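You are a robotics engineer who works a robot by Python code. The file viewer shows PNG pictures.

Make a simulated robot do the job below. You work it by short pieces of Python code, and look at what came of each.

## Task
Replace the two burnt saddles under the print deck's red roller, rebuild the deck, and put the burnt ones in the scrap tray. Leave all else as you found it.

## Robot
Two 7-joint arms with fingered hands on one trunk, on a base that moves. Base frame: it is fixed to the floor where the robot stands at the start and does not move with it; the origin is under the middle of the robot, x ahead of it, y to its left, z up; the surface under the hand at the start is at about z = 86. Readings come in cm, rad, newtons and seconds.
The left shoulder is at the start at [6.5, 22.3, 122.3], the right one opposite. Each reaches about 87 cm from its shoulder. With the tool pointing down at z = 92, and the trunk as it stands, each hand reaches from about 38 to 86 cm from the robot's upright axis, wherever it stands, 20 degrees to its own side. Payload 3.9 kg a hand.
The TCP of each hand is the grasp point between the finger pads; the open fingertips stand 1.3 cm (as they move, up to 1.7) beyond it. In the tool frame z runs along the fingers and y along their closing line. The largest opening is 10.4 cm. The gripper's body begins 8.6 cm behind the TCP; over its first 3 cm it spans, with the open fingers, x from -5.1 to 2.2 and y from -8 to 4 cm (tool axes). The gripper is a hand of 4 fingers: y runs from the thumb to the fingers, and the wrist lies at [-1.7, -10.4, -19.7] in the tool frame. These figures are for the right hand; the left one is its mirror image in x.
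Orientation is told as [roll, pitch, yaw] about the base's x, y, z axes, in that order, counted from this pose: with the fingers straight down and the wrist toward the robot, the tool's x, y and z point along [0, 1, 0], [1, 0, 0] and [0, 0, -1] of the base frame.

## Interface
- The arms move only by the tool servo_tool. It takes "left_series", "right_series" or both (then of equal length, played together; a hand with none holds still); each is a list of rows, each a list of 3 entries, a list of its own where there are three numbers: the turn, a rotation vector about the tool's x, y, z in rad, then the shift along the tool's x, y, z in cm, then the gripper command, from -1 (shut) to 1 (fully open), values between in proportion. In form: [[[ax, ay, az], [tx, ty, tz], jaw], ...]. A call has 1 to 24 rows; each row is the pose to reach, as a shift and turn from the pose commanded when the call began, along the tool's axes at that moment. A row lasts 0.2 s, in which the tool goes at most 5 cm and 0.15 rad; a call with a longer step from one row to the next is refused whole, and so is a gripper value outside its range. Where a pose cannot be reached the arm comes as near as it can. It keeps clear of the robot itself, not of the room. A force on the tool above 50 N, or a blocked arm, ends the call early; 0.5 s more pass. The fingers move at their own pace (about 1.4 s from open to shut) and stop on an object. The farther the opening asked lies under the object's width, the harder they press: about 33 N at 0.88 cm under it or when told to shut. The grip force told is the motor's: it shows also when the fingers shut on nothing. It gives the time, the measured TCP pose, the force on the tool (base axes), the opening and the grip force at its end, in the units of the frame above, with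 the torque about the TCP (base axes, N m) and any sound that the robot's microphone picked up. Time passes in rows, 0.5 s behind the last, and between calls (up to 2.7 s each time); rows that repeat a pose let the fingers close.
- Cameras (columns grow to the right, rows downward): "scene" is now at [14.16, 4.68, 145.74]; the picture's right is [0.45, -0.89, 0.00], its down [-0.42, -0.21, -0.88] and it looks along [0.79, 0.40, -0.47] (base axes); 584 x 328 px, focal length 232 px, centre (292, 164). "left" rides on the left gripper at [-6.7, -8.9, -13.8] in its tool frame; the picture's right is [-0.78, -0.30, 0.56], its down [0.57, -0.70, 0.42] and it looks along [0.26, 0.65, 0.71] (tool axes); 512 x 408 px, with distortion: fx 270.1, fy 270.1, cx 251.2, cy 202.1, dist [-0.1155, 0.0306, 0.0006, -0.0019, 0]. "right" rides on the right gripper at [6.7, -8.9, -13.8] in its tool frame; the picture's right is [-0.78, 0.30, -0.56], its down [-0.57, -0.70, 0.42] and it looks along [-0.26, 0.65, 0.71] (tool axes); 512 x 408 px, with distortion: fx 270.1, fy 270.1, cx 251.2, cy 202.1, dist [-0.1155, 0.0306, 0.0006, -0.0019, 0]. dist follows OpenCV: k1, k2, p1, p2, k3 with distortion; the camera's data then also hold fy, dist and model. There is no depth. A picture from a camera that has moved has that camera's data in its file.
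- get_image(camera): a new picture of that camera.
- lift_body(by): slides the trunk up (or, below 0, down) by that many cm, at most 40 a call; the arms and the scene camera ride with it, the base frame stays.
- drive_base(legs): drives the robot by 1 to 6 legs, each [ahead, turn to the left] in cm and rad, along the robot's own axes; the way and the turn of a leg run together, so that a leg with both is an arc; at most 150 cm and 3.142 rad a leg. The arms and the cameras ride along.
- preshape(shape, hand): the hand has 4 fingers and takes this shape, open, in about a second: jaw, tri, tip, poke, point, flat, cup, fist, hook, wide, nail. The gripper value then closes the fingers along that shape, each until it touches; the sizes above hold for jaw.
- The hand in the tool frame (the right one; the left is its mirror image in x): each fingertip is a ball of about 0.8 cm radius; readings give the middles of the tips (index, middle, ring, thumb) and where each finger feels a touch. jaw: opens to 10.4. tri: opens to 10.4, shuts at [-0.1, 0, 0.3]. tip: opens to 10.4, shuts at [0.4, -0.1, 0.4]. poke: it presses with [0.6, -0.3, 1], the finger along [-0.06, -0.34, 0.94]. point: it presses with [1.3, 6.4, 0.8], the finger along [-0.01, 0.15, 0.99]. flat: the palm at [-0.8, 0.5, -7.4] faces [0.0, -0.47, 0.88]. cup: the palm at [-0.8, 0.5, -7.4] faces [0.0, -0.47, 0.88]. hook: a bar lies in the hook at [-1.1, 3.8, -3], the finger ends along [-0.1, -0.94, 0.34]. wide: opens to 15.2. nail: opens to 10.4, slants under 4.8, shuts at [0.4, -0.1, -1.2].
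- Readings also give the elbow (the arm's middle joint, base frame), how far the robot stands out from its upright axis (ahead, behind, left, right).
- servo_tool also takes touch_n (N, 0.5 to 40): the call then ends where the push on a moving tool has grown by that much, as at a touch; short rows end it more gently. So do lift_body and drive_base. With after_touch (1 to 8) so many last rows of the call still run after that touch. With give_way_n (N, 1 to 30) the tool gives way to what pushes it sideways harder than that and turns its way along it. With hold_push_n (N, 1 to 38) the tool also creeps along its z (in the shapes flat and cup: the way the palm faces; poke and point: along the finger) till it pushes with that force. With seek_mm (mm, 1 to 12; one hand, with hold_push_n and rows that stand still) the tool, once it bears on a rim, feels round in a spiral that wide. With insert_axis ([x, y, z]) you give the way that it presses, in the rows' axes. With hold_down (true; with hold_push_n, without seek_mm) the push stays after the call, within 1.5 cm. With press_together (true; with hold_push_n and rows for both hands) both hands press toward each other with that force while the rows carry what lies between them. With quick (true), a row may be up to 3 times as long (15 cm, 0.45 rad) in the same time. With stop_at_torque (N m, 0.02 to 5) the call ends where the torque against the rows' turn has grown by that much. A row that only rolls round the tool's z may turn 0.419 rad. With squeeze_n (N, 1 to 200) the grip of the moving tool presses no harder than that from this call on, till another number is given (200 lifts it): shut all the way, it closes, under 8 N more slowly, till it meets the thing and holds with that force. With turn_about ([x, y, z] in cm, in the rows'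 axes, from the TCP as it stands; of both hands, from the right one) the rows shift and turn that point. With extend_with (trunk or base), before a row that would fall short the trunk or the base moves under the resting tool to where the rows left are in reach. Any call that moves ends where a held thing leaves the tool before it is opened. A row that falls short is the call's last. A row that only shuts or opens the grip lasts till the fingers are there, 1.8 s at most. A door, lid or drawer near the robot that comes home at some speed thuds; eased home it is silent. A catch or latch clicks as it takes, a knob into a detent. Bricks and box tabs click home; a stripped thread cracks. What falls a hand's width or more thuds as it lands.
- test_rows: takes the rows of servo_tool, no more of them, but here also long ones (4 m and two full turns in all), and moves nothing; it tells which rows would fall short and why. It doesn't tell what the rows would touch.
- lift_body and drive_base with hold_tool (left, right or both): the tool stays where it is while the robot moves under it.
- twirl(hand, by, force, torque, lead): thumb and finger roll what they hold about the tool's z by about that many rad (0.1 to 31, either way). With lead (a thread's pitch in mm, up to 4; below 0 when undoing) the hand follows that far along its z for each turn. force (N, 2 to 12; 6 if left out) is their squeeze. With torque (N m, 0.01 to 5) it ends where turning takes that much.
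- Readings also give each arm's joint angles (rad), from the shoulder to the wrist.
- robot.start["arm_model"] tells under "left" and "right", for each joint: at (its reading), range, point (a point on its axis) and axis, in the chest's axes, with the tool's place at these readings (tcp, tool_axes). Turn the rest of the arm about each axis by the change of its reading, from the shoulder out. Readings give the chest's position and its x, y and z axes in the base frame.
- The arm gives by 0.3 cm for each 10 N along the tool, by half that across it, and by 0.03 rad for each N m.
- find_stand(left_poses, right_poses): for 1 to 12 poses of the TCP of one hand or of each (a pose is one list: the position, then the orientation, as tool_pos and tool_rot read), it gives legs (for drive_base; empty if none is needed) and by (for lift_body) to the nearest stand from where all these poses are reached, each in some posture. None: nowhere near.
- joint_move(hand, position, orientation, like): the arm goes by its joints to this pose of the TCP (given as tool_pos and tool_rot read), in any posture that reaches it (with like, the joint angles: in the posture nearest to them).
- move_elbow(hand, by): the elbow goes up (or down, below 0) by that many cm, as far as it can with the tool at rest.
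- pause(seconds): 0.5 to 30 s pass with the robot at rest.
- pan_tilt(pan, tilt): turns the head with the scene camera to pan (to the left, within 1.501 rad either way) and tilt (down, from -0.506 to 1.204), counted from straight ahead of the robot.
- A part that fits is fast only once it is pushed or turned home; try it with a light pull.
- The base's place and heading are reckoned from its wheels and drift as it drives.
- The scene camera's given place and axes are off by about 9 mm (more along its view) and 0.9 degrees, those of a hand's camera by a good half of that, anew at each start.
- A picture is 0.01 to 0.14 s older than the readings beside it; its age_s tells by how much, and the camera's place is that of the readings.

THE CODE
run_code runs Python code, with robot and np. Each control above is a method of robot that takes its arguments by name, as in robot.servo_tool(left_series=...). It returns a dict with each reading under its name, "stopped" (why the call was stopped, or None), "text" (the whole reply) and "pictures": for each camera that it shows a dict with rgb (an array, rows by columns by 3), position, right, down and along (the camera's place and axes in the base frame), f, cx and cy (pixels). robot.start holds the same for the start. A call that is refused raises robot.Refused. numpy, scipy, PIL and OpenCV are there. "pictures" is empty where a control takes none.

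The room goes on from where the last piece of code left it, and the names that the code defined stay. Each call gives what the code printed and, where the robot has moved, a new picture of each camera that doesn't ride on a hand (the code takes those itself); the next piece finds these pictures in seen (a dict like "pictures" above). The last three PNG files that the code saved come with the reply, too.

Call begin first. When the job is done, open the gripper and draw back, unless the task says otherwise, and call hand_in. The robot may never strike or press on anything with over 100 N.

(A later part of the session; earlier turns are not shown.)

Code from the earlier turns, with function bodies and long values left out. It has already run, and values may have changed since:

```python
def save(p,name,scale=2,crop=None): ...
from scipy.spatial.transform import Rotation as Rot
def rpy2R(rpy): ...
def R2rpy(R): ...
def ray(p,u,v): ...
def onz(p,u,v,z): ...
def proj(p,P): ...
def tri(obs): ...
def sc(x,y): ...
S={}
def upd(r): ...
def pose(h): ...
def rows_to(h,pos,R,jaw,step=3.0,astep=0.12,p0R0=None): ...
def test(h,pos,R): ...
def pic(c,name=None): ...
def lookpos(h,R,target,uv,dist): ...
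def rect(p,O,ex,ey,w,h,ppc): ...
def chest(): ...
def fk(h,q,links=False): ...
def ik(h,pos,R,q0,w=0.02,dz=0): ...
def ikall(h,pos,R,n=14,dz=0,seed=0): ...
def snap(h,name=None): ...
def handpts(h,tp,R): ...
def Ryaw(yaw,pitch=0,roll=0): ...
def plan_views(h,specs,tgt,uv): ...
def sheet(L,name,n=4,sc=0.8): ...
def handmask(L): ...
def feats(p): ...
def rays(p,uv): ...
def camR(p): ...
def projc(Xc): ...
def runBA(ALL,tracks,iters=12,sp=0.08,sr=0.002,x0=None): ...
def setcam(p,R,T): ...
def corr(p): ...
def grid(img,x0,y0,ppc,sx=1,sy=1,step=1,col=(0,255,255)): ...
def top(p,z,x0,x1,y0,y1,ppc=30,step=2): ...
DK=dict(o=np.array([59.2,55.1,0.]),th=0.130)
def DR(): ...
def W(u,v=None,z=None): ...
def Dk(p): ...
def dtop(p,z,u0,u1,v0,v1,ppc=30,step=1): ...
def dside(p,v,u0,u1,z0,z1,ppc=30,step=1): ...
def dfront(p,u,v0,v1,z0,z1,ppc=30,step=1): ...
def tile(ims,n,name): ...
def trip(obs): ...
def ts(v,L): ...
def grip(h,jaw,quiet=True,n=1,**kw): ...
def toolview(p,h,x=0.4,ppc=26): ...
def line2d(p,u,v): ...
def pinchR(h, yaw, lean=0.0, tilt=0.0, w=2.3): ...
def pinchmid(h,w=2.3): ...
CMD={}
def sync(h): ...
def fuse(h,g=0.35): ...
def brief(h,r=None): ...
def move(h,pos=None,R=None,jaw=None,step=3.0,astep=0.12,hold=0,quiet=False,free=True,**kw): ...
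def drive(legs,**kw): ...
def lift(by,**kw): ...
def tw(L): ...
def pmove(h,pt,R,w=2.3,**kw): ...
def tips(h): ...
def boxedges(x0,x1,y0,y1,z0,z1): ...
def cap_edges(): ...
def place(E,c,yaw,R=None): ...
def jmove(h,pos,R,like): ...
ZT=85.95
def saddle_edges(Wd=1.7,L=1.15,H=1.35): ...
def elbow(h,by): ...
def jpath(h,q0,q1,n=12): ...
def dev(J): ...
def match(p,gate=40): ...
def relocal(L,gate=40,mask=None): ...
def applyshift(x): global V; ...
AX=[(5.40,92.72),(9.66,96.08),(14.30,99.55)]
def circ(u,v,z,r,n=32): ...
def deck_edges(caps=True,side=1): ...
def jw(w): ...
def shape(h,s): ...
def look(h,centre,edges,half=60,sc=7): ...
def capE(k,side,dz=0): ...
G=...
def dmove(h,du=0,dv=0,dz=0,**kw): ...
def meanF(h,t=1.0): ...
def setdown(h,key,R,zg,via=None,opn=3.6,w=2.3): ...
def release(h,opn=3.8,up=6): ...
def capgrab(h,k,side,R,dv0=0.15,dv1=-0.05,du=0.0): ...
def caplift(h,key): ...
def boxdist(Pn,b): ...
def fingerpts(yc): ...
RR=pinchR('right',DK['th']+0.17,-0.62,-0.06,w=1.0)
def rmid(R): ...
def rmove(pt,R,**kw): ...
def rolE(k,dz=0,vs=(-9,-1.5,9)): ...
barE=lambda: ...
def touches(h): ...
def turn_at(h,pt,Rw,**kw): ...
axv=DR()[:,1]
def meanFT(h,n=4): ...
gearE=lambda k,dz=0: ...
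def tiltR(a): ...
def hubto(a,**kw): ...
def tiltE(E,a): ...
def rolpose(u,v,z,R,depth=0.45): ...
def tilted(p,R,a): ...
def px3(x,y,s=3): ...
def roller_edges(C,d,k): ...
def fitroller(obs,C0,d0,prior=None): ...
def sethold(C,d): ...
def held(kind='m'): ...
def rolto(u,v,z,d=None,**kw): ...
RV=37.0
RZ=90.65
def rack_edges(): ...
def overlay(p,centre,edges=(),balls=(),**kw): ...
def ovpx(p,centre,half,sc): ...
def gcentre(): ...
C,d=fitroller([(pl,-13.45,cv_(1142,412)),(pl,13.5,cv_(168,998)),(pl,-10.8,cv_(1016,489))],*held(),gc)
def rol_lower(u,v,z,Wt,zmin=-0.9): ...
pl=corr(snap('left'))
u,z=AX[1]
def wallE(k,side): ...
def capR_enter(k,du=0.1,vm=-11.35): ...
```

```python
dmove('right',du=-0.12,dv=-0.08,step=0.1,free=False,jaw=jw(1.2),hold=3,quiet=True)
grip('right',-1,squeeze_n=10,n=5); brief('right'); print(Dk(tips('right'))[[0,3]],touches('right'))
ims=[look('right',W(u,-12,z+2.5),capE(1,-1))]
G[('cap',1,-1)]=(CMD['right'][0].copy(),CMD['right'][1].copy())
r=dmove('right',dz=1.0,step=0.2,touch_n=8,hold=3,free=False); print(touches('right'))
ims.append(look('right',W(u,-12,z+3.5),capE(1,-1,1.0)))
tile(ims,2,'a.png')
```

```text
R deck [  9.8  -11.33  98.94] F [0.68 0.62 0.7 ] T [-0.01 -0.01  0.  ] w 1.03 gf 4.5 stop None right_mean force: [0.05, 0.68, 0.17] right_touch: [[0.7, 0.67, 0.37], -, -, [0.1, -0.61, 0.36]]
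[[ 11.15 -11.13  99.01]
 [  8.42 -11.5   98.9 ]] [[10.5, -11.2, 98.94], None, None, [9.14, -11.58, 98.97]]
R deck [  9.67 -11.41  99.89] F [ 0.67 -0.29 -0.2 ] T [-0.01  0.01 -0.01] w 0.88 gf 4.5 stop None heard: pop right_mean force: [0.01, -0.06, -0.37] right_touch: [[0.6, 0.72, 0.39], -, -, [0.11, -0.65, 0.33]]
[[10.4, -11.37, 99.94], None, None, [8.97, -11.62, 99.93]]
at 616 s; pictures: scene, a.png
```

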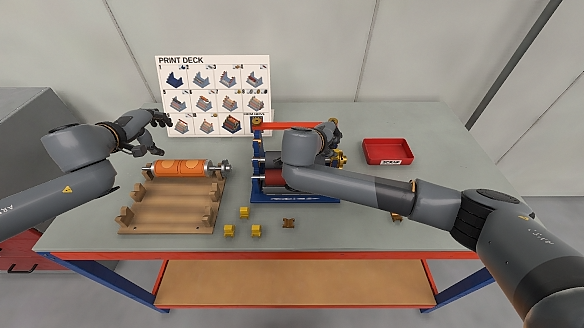

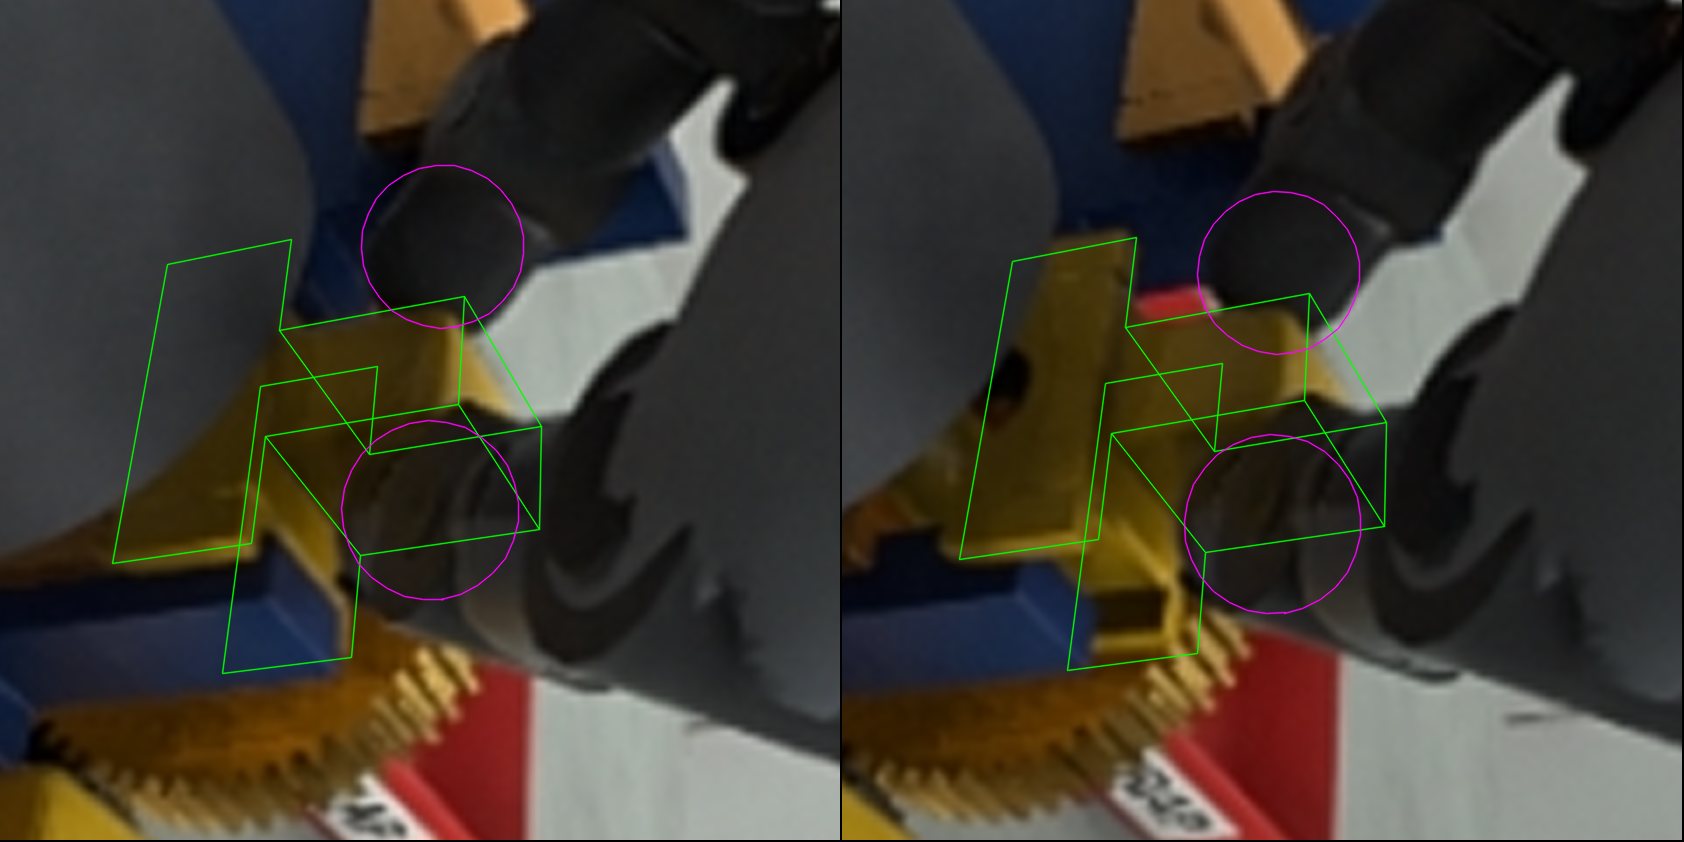

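```python
r=dmove('right',dz=2.0,step=0.3,touch_n=5,hold=3)
ims=[look('right',W(u,-12,z+5.5),capE(1,-1,3.0))]
if not r['stopped']:
    dmove('right',du=-1,dz=3,step=1,quiet=True)
    r=setdown('right',('cap',1,-1),RR,2.8,via=[(6,-24,104)],w=1.0)
    ims.append(look('right',W(5,-26.6,ZT+2),place(cap_edges(),W(5,-26.6,ZT),DK['th'])))
tile(ims,2,'a.png')
```

```text
R deck [  9.66 -11.32 101.97] F [ 0.63 -0.58 -0.1 ] T [0.   0.03 0.01] w 1.03 gf 4.5 stop None right_mean force: [-0.13, 0.08, -0.08] right_touch: [[0.71, 0.73, 0.3], -, -, [0.19, -0.66, 0.38]]
R deck [  5.01 -25.92  88.83] F [-0.39 -0.66  1.5 ] T [ 0.   -0.04 -0.01] w 0.92 gf 5.0 stop stopped in row 9 (right hand): the force on the tool changed by as much as was asked; the commanded pose now lies on the row's line, as far along as the tool got stopped in row 9 (right hand): the force on the tool changed by as much as was asked; the commanded pose now lies on the row's line, as far along as the tool got right_touch: [[0.62, 0.67, 0.38], -, -, [0.11, -0.68, 0.44]]
at 627 s; pictures: scene, a.png
```

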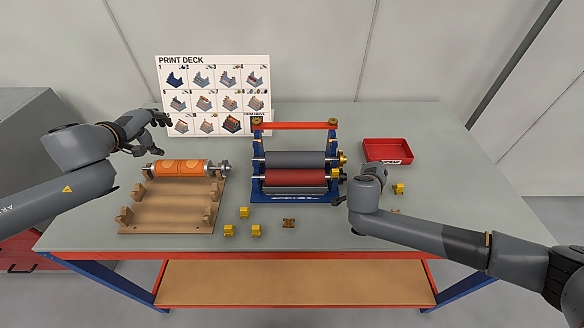

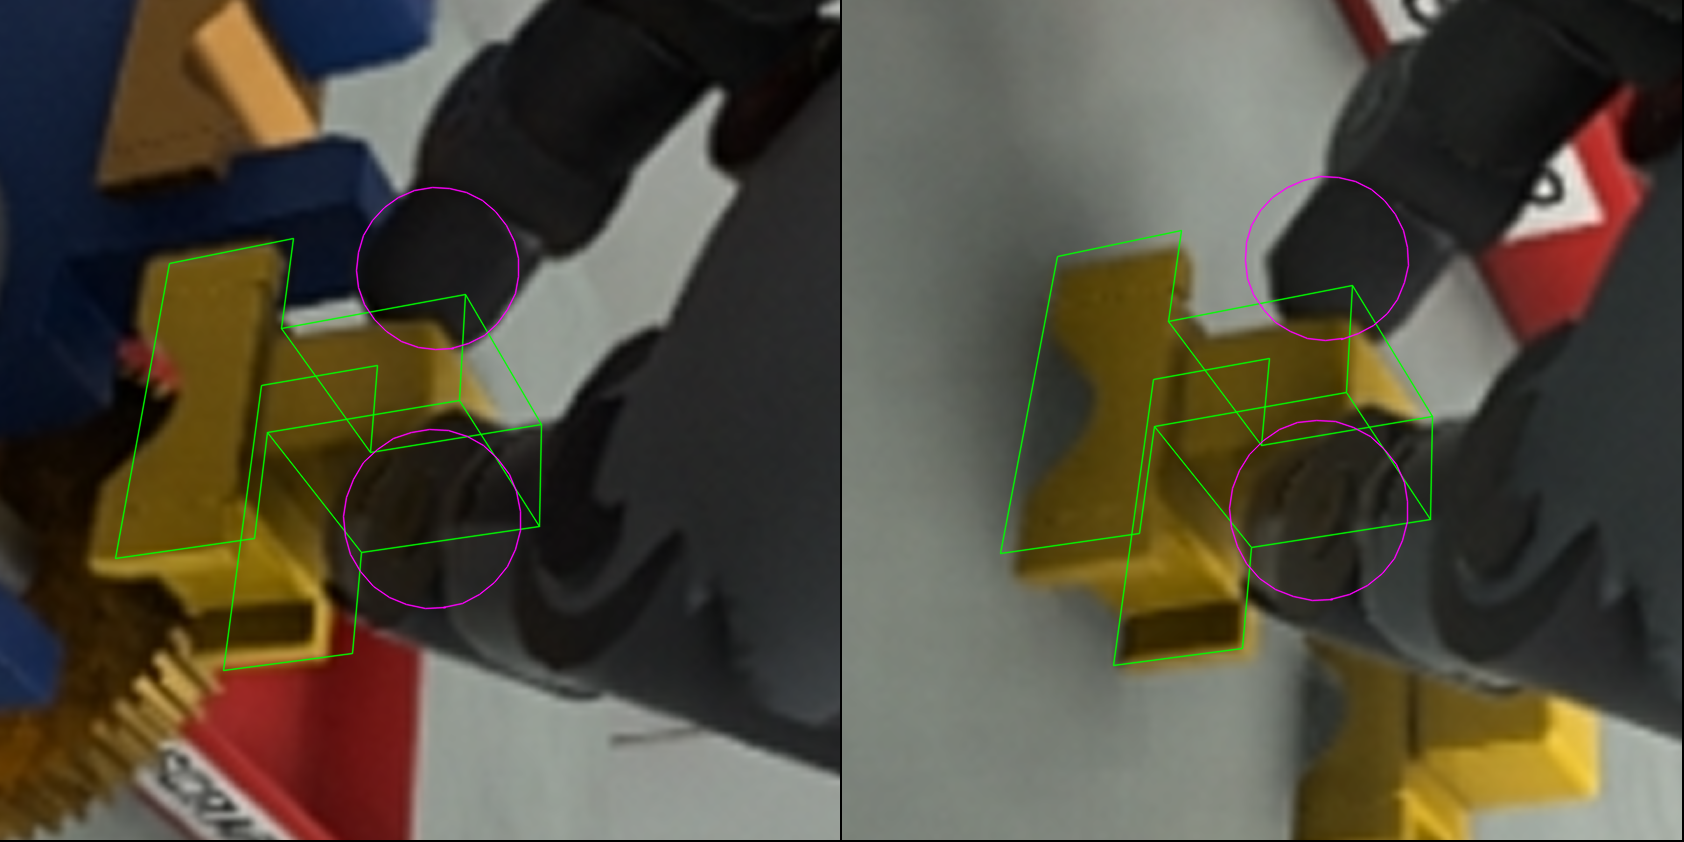

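```python
release('right',opn=2.6)
ims=[look('right',W(5,-26.6,ZT+2),place(cap_edges(),W(5,-26.6,ZT),DK['th']))]
pmove('right',W(4,-42,110),RR,step=3,w=1.0,quiet=True)
RGy=Ryaw(DK['th'],0.2)
def rolgrab(u,v,z,R,rad,depth=0.45,up=7):
    pg=rolpose(u,v,z,R,depth)
    move('left',pg+[0,0,up],R,step=2.5,jaw=jw(2*rad+0.7),quiet=True)
    move('left',pg+[0,0,3.5],R,step=1,touch_n=3,hold=1,quiet=True)
    r=move('left',pg,R,step=0.35,touch_n=3,hold=1); print(Dk(tips('left')),touches('left')); return r
move('left',W(8,15,113),RGy,step=3,quiet=True)
move('left',W(9,-2,112),RGy,step=3,quiet=True)
r=rolgrab(AX[1][0],-2.3,AX[1][1],RGy,2.8)
pl=corr(snap('left')); ims.append(overlay(pl,W(9.66,-4,96),roller_edges(W(AX[1][0],0,AX[1][1]),DR()[:,1],1),tips('left'),half=210,sc=2))
tile(ims,2,'a.png')
```

```text
L deck [ 9.59 -2.68 95.79] F [ 0.05 -1.22 -0.1 ] T [ 0.02  0.01 -0.02] w 6.27 gf 0.0 stop None
[[13.47 -3.21 94.97]
 [13.5  -1.1  94.95]
 [13.49  1.02 95.23]
 [ 5.68 -2.19 96.66]] None
at 642 s; pictures: scene, a.png
```

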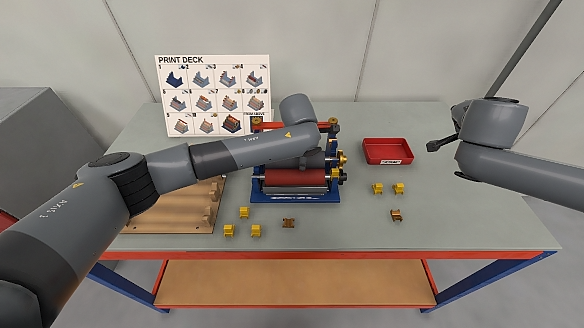

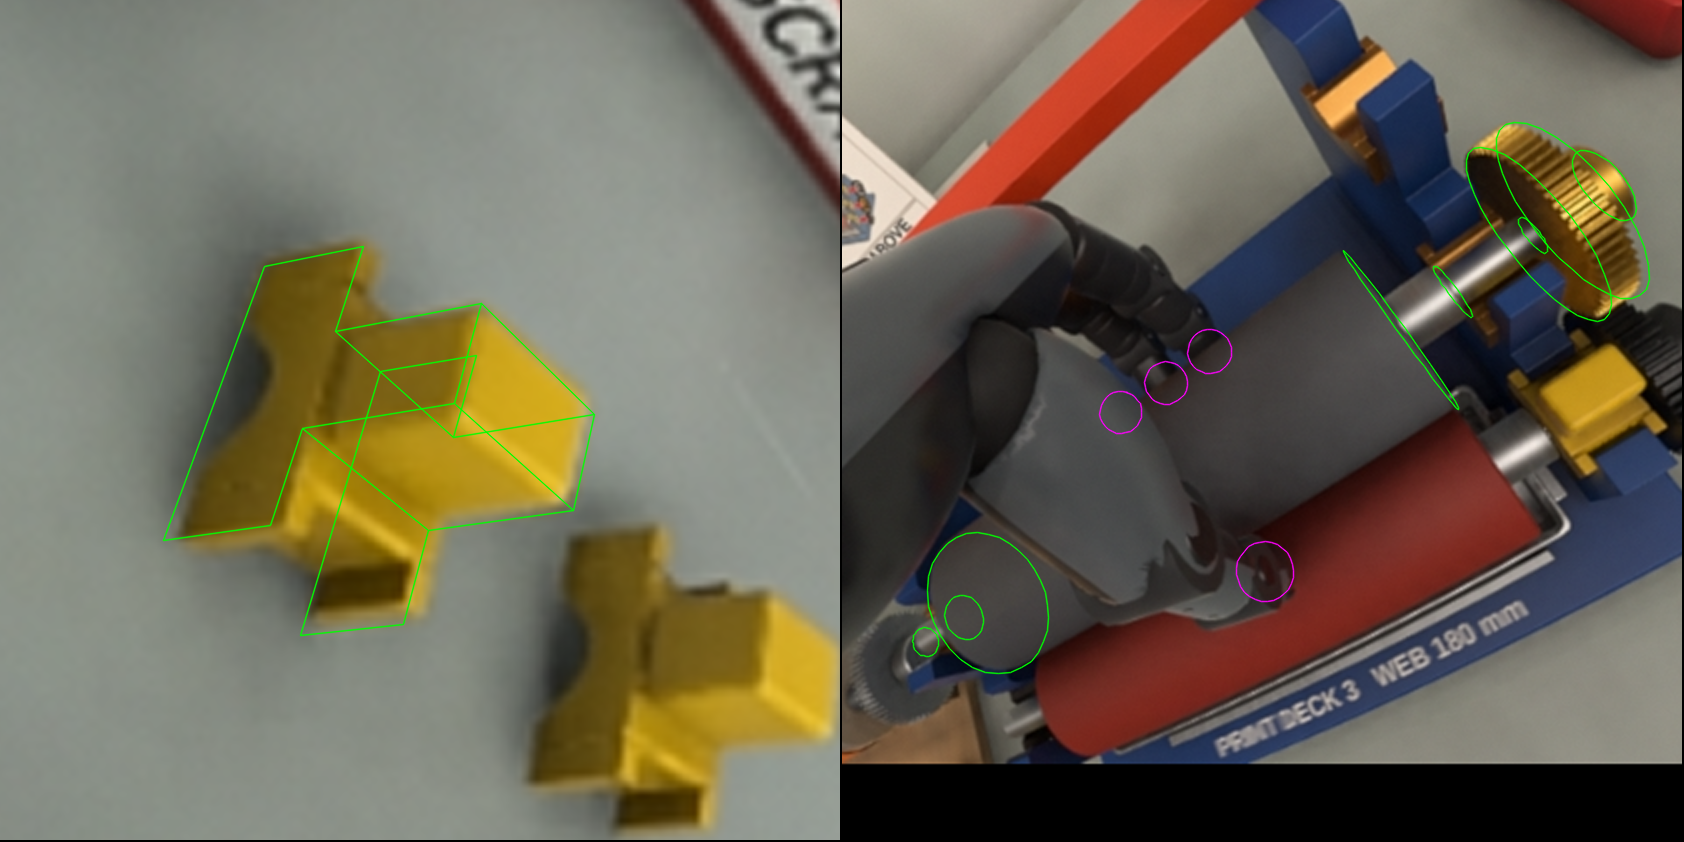

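```python
dmove('left',dz=-0.12,du=0.1,step=0.1,quiet=True)
grip('left',-1,squeeze_n=200,n=6); brief('left'); print(Dk(tips('left')),touches('left'))
G[('rol',1)]=(CMD['left'][0].copy(),CMD['left'][1].copy())
r=dmove('left',dz=1.3,step=0.15,touch_n=30,free=False,hold=2); Fm,Tm=meanFT('left',8); print(Fm,Tm,'com offset',Tm[0]/Fm[2],touches('left')); brief('left')
pl=corr(snap('left')); tile([overlay(pl,W(9.66,-4,97),roller_edges(W(AX[1][0],0,AX[1][1]+0.85),DR()[:,1],1),half=230,sc=3)],1,'a.png')
```

```text
L deck [ 9.73 -2.7  95.6 ] F [-0.2  -0.78 -0.4 ] T [0.01 0.02 0.02] w 4.27 gf 33.4 stop None left_mean force: [-0.01, -0.13, -0.12] left_touch: [[-0.99, 2.66, 0.38], [1.1, 2.65, 0.36], [3.22, 2.71, 0.06], [-0.05, -2.83, 0.22]]
[[12.77 -3.19 94.9 ]
 [12.9  -1.18 94.84]
 [13.03  0.96 95.22]
 [ 6.54 -2.2  96.34]] [[12.33, -3.25, 95.03], [12.33, -1.16, 95.05], [12.45, 0.96, 95.33], [6.98, -2.29, 96.28]]
L deck [ 9.75 -2.76 96.71] F [ -0.15   0.42 -18.4 ] T [-0.07 -0.    0.03] w 4.21 gf 33.6 stop None left_mean force: [0.04, -0.08, -17.82] left_touch: [[-1.03, 2.75, 0.24], [1.09, 2.83, 0.45], [3.18, 2.76, 0.12], [-0.01, -2.76, 0.19]]
[ -0.01  -0.01 -18.05] [-7.5  0.3 -0.1] com offset 0.4155124653739612 [[12.51, -3.35, 96.12], [12.54, -1.19, 96.03], [12.58, 0.92, 96.29], [6.97, -2.25, 97.42]]
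L deck [ 9.74 -2.73 96.69] F [  0.63   0.22 -17.9 ] T [-0.1   0.01 -0.02] w 4.21 gf 33.0 stop None left_mean force: [-0.45, 0.41, -17.92] left_touch: [[-1.06, 2.83, 0.34], [1.1, 2.87, 0.42], [3.21, 2.85, 0.15], [0.02, -2.86, 0.18]]
at 654 s; pictures: scene, a.png
```

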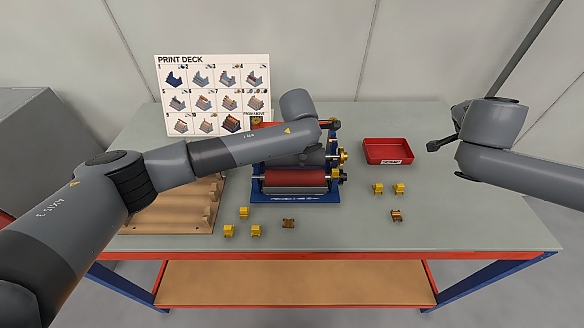

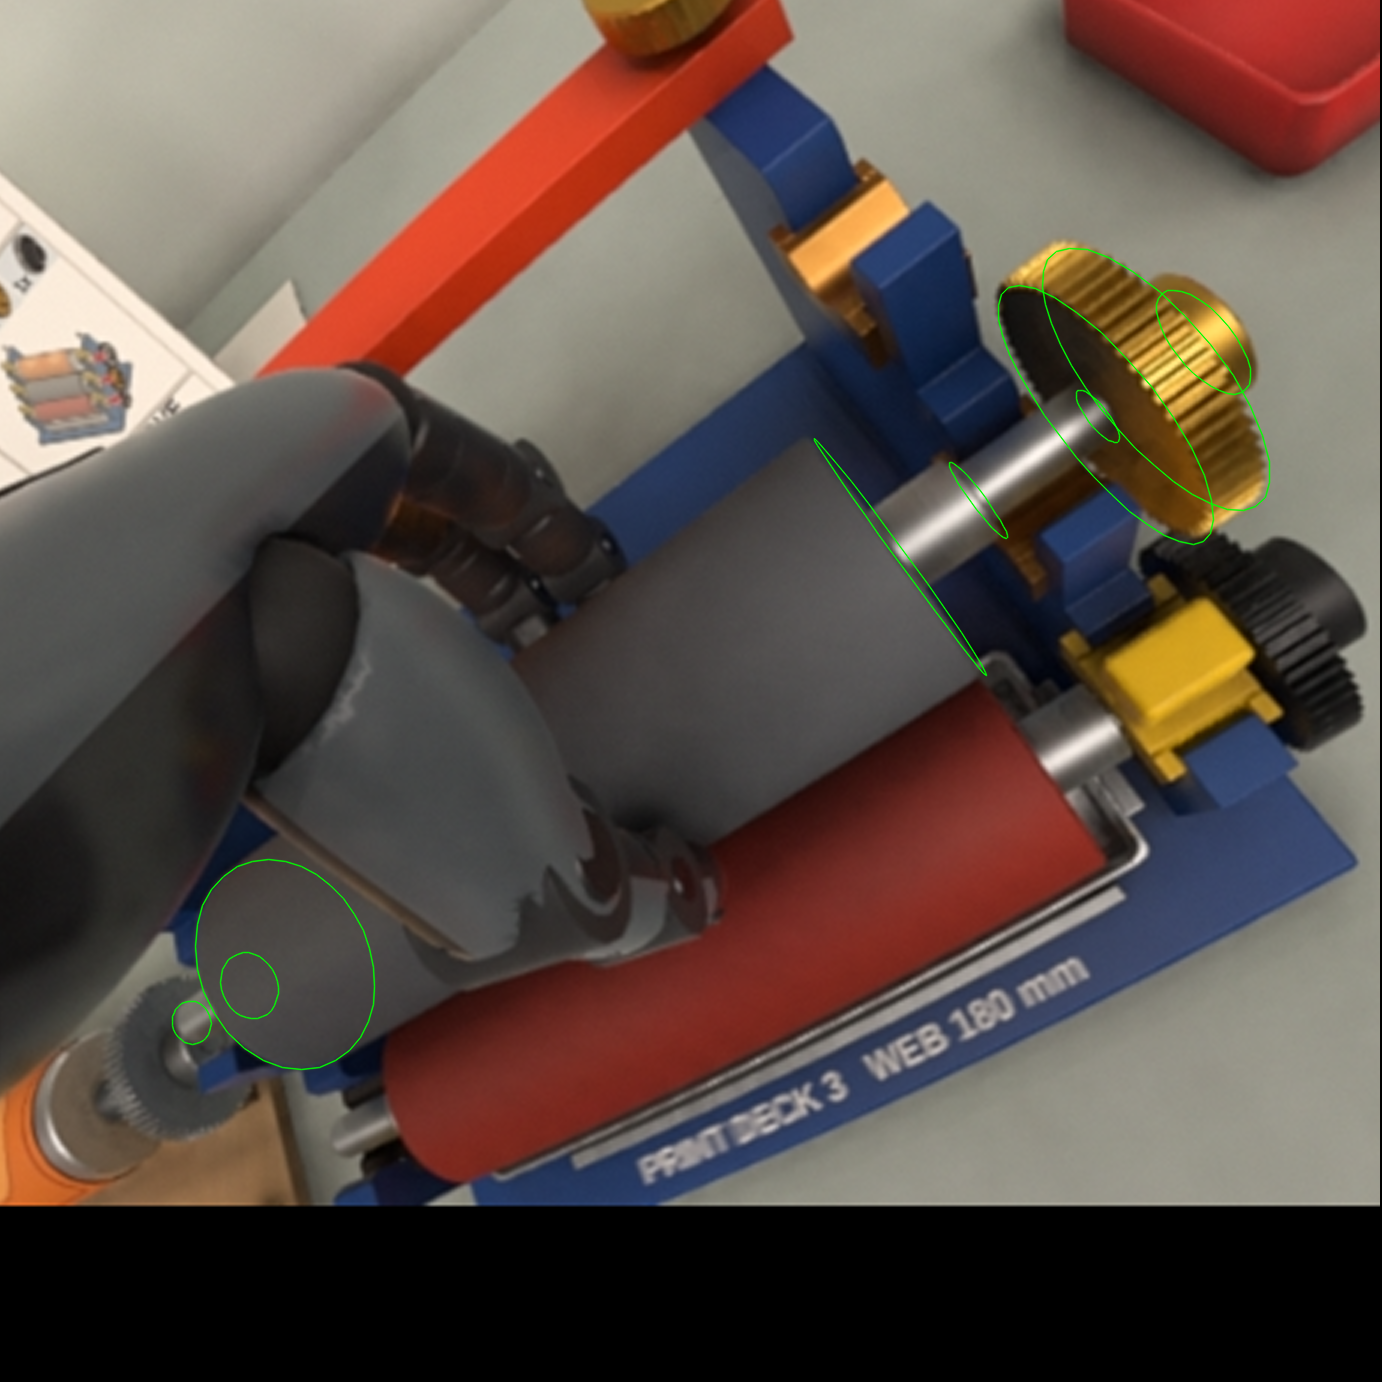

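```python
pa=pl; upd(robot.pause(seconds=8)); pb=corr(snap('left')); brief('left')
print(np.abs(pa['rgb'].astype(int)-pb['rgb']).mean())
sethold(W(AX[1][0],0,AX[1][1]+0.97),DR()[:,1])
if S['left_grip_force']>28 and S['left_grip_width']>4.1:
    r=dmove('left',dz=4,step=0.5,touch_n=8,free=False,hold=1)
pc=corr(snap('left'))
tile([overlay(p,held()[0]+DR()@[0,-4,0] if p is pc else W(9.66,-4,97),roller_edges(*held(),1) if p is pc else roller_edges(W(AX[1][0],0,AX[1][1]+0.97),DR()[:,1],1),half=210,sc=2) for p in (pb,pc)],2,'a.png')
```

```text
L deck [ 9.74 -2.73 96.69] F [  0.3   -0.04 -17.7 ] T [-0.05 -0.01 -0.02] w 4.21 gf 32.4 stop None left_mean force: [0.31, 0.17, -17.85] left_touch: [[-1.01, 2.85, 0.28], [1.12, 2.83, 0.38], [3.22, 2.72, 0.15], [-0.01, -2.78, 0.23]]
6.437032462724673
L deck [  9.8   -2.78 100.9 ] F [ -0.89  -0.69 -18.  ] T [-0.06  0.04  0.04] w 4.21 gf 33.8 stop None left_touch: [[-1.05, 2.81, 0.31], [1.02, 2.78, 0.39], [3.19, 2.84, 0.09], [-0.01, -2.79, 0.13]]
at 665 s; pictures: scene, a.png
```

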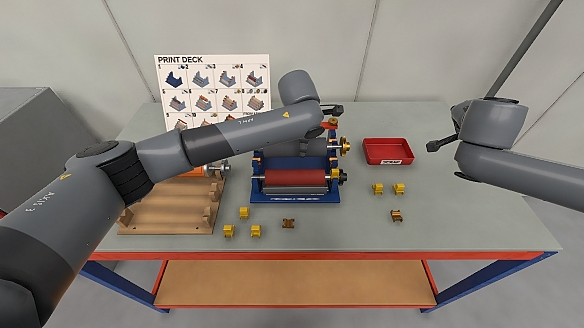

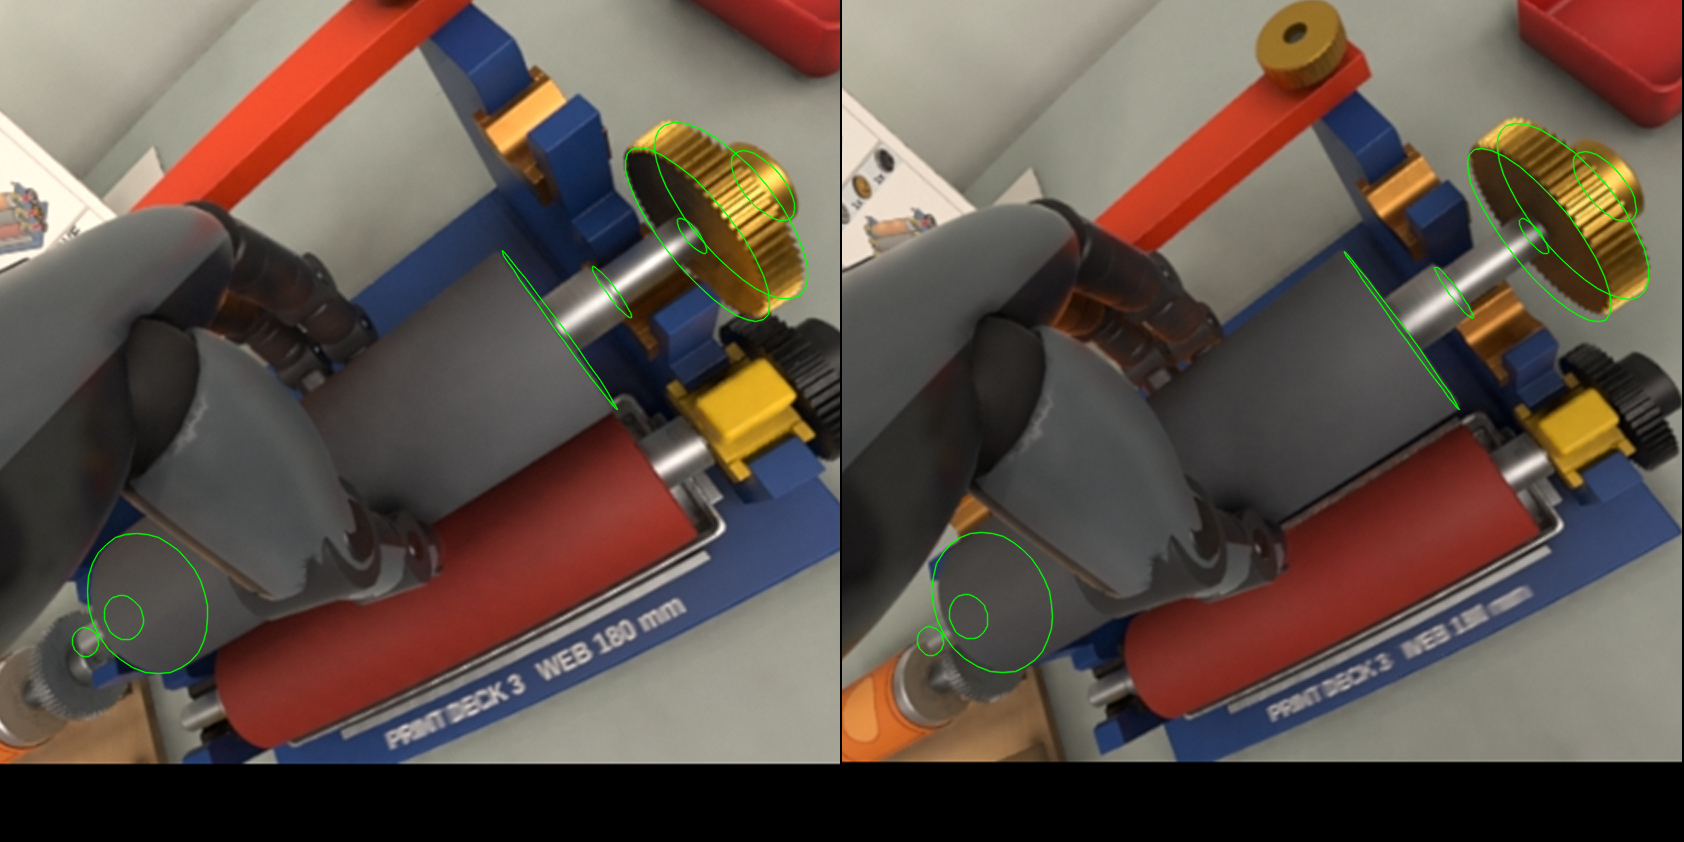

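```python
rolto(7,0,104.5,step=0.8)
rolto(3,2,105,step=1.0)
turn_at('left',held('c')[0],Rot.from_rotvec(-0.3*axv).as_matrix(),astep=0.05,free=False,quiet=True)
rolto(2.45,RV,104,step=1.3); print(S['left_joint angles'],Dk(S['left_elbow']))
rolto(2.45,RV,94,step=1.0,hold=2); print(S['left_joint angles'],Dk(S['left_elbow']))
pl=corr(snap('left')); ctr=held()[0]+DR()@[0,-3,0]
tile([overlay(pl,ctr,roller_edges(*held(),1)+rack_edges(),half=230,sc=3)],1,'a.png')
```

```text
roller [  6.94  -0.01 104.72] [-0.    1.    0.01] F [ -0.45   0.46 -17.6 ] T [-0.06 -0.    0.02] w 4.21 gf 32.9  []
roller [  3.04   2.03 105.12] [-0.    1.    0.01] F [ -0.87  -0.49 -18.1 ] T [-0.1   0.01 -0.03] w 4.21 gf 32.9  []
roller [  2.39  37.18 104.26] [-0.  1.  0.] F [  0.12   0.19 -18.  ] T [-0.06 -0.04  0.02] w 4.16 gf 32.9  []
[0.55, 1.721, -0.93, 2.211, 0.71, -0.684, 1.189] [-39.74  51.6  133.43]
roller [ 2.32 36.96 94.27] [-0.  1.  0.] F [  0.19  -0.12 -18.3 ] T [-0.07  0.01  0.04] w 4.16 gf 32.9  []
[0.396, 1.492, -0.979, 2.035, 0.384, -0.632, 1.29] [-38.55  51.52 126.37]
at 680 s; pictures: scene, a.png
```

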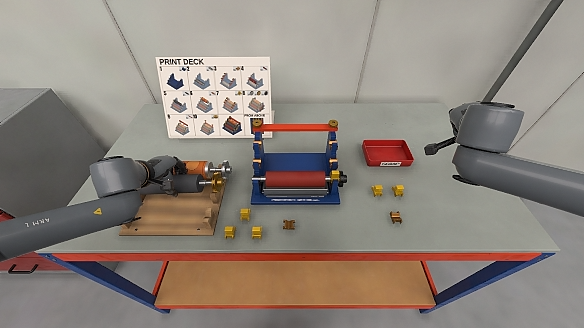

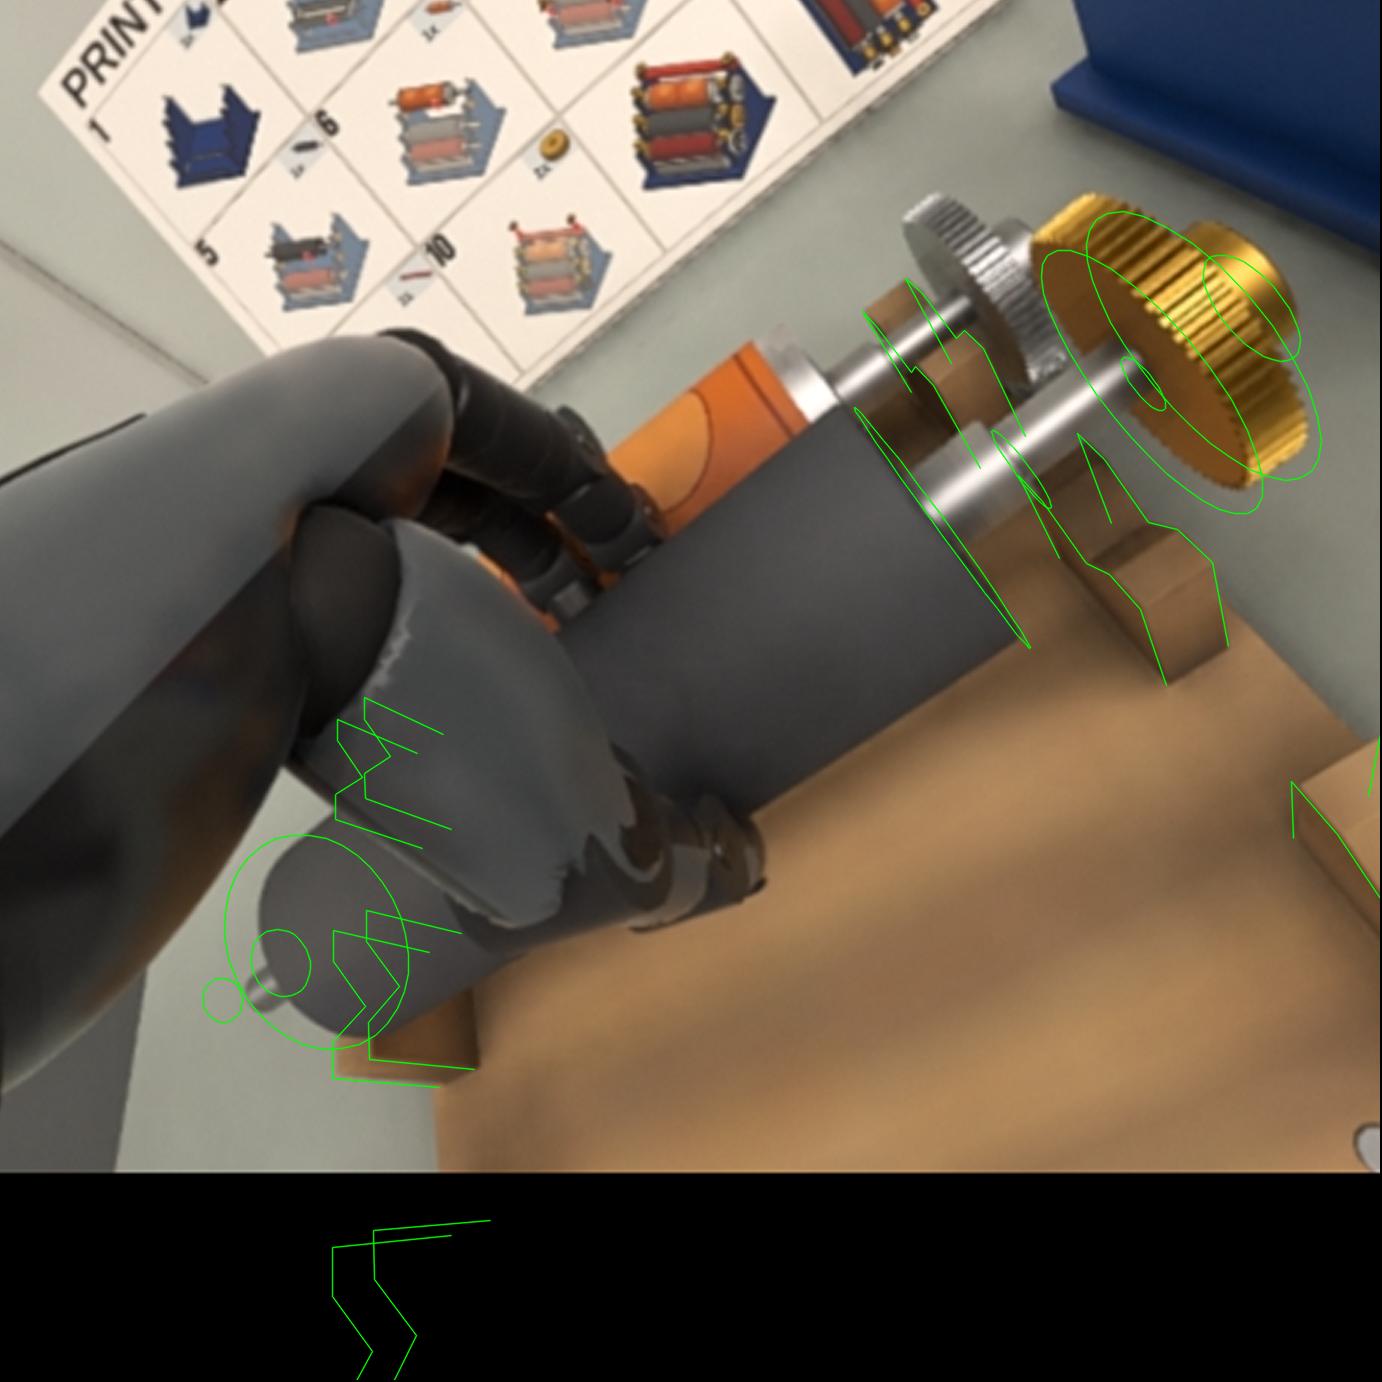

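```python
cv_=ovpx(pl,ctr,230,3); print(touches('left'))
gc=gcentre()-pose('left')[1][:,2]*0.25
C,d=fitroller([(pl,-13.45,cv_(1133,364)),(pl,13.5,cv_(264,993)),(pl,-10.8,cv_(1010,459))],*held(),gc)
sethold(C,d)
rolto(2.45,RV,92.4,step=0.5,hold=1)
pl=corr(snap('left')); ctr=held()[0]+DR()@[0,-3,0]
tile([overlay(pl,ctr,roller_edges(*held(),1)+rack_edges(),half=230,sc=3)],1,'a.png')
```

```text
[[5.22, 33.75, 94.08], [5.22, 35.82, 93.94], [5.19, 37.93, 94.31], [-0.32, 34.78, 93.66]]
centre [ 2.45 37.11 93.86] dir [ 0.02  1.   -0.08] res [ 0.33  0.03 -0.06  0.02 -0.38 -0.13  0.07  0.03  0.34]
roller [ 2.52 36.87 92.52] [ 0.  1. -0.] F [  0.97   0.48 -18.1 ] T [-0.06  0.03  0.  ] w 4.16 gf 33.5  []
at 682 s; pictures: scene, a.png
```

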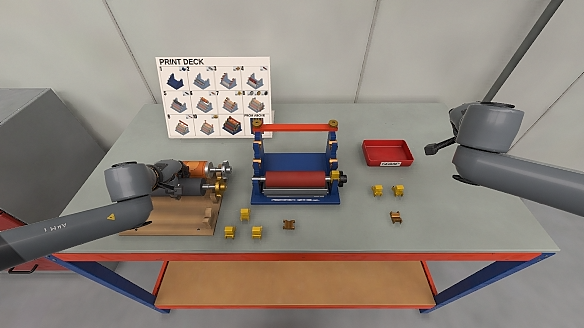

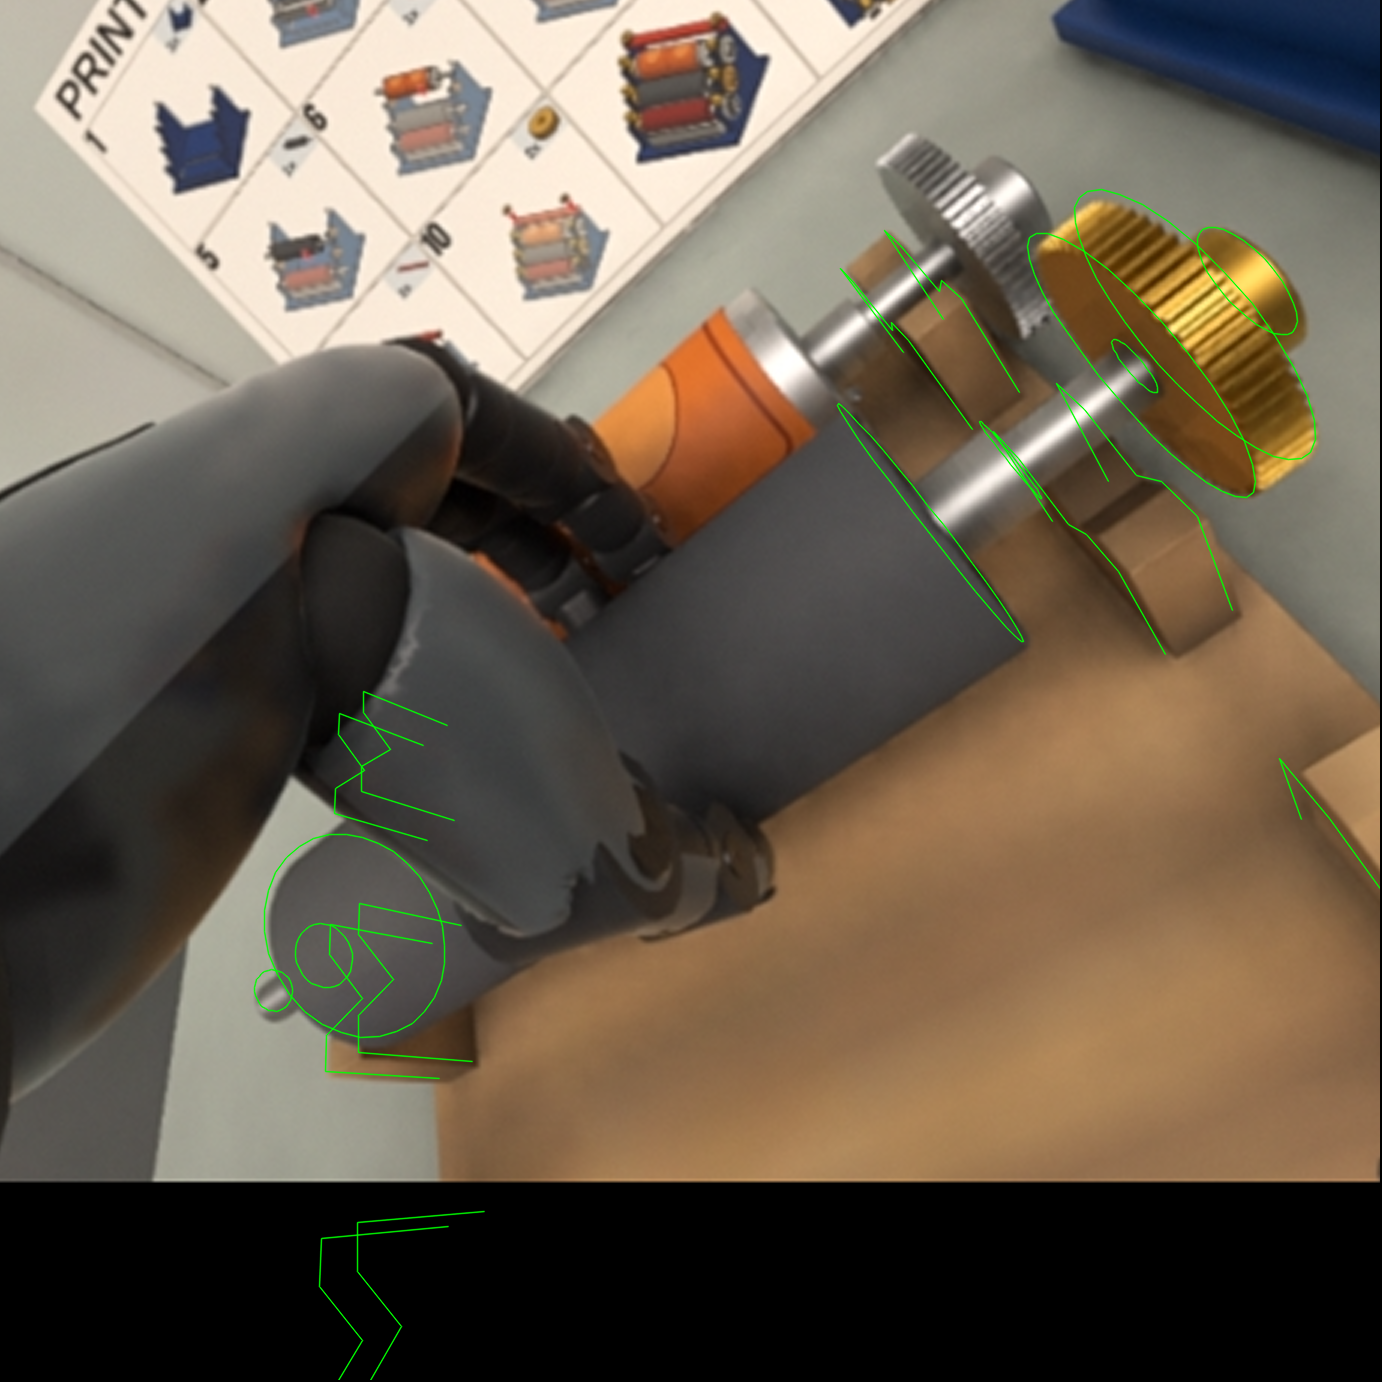

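```python
rol_lower(2.45,RV,RZ,18)
pl=corr(snap('left')); brief('left'); G[('rack',1)]=pose('left')
tile([overlay(pl,W(2.45,RV-3,RZ),roller_edges(W(2.45,RV,RZ),DR()[:,1],1),half=230,sc=3)],1,'a.png')
```

```text
roller [ 2.41 36.92 90.64] [ 0.  1. -0.] F [ -0.32   2.26 -12.6 ] T [-0.03 -0.01  0.01] w 4.13 gf 33.2 stopped in row 23 (left hand): the force on the tool changed by as muc []
F [ -0.24   0.77 -12.8 ]
F [-0.54  1.67 -7.83] [ 2.41 36.93 90.63]
F [ 0.67  2.15 -2.61] [ 2.41 36.92 90.62]
F [ 0.52  2.95 -1.26] [ 2.4  36.93 90.61]
F [ 0.72  2.41 -0.83] [ 2.4  36.93 90.61]
L deck [ 2.52 34.12 90.31] F [ 0.3   2.38 -1.4 ] T [ 0.02 -0.01 -0.1 ] w 4.15 gf 32.8 stop None left_mean force: [0.08, 3.04, -1.01] left_touch: [[-0.96, 2.71, 0.33], [1.07, 2.65, 0.44], [3.23, 2.74, 0.13], [0.13, -2.78, 0.15]]
at 695 s; pictures: scene, a.png
```

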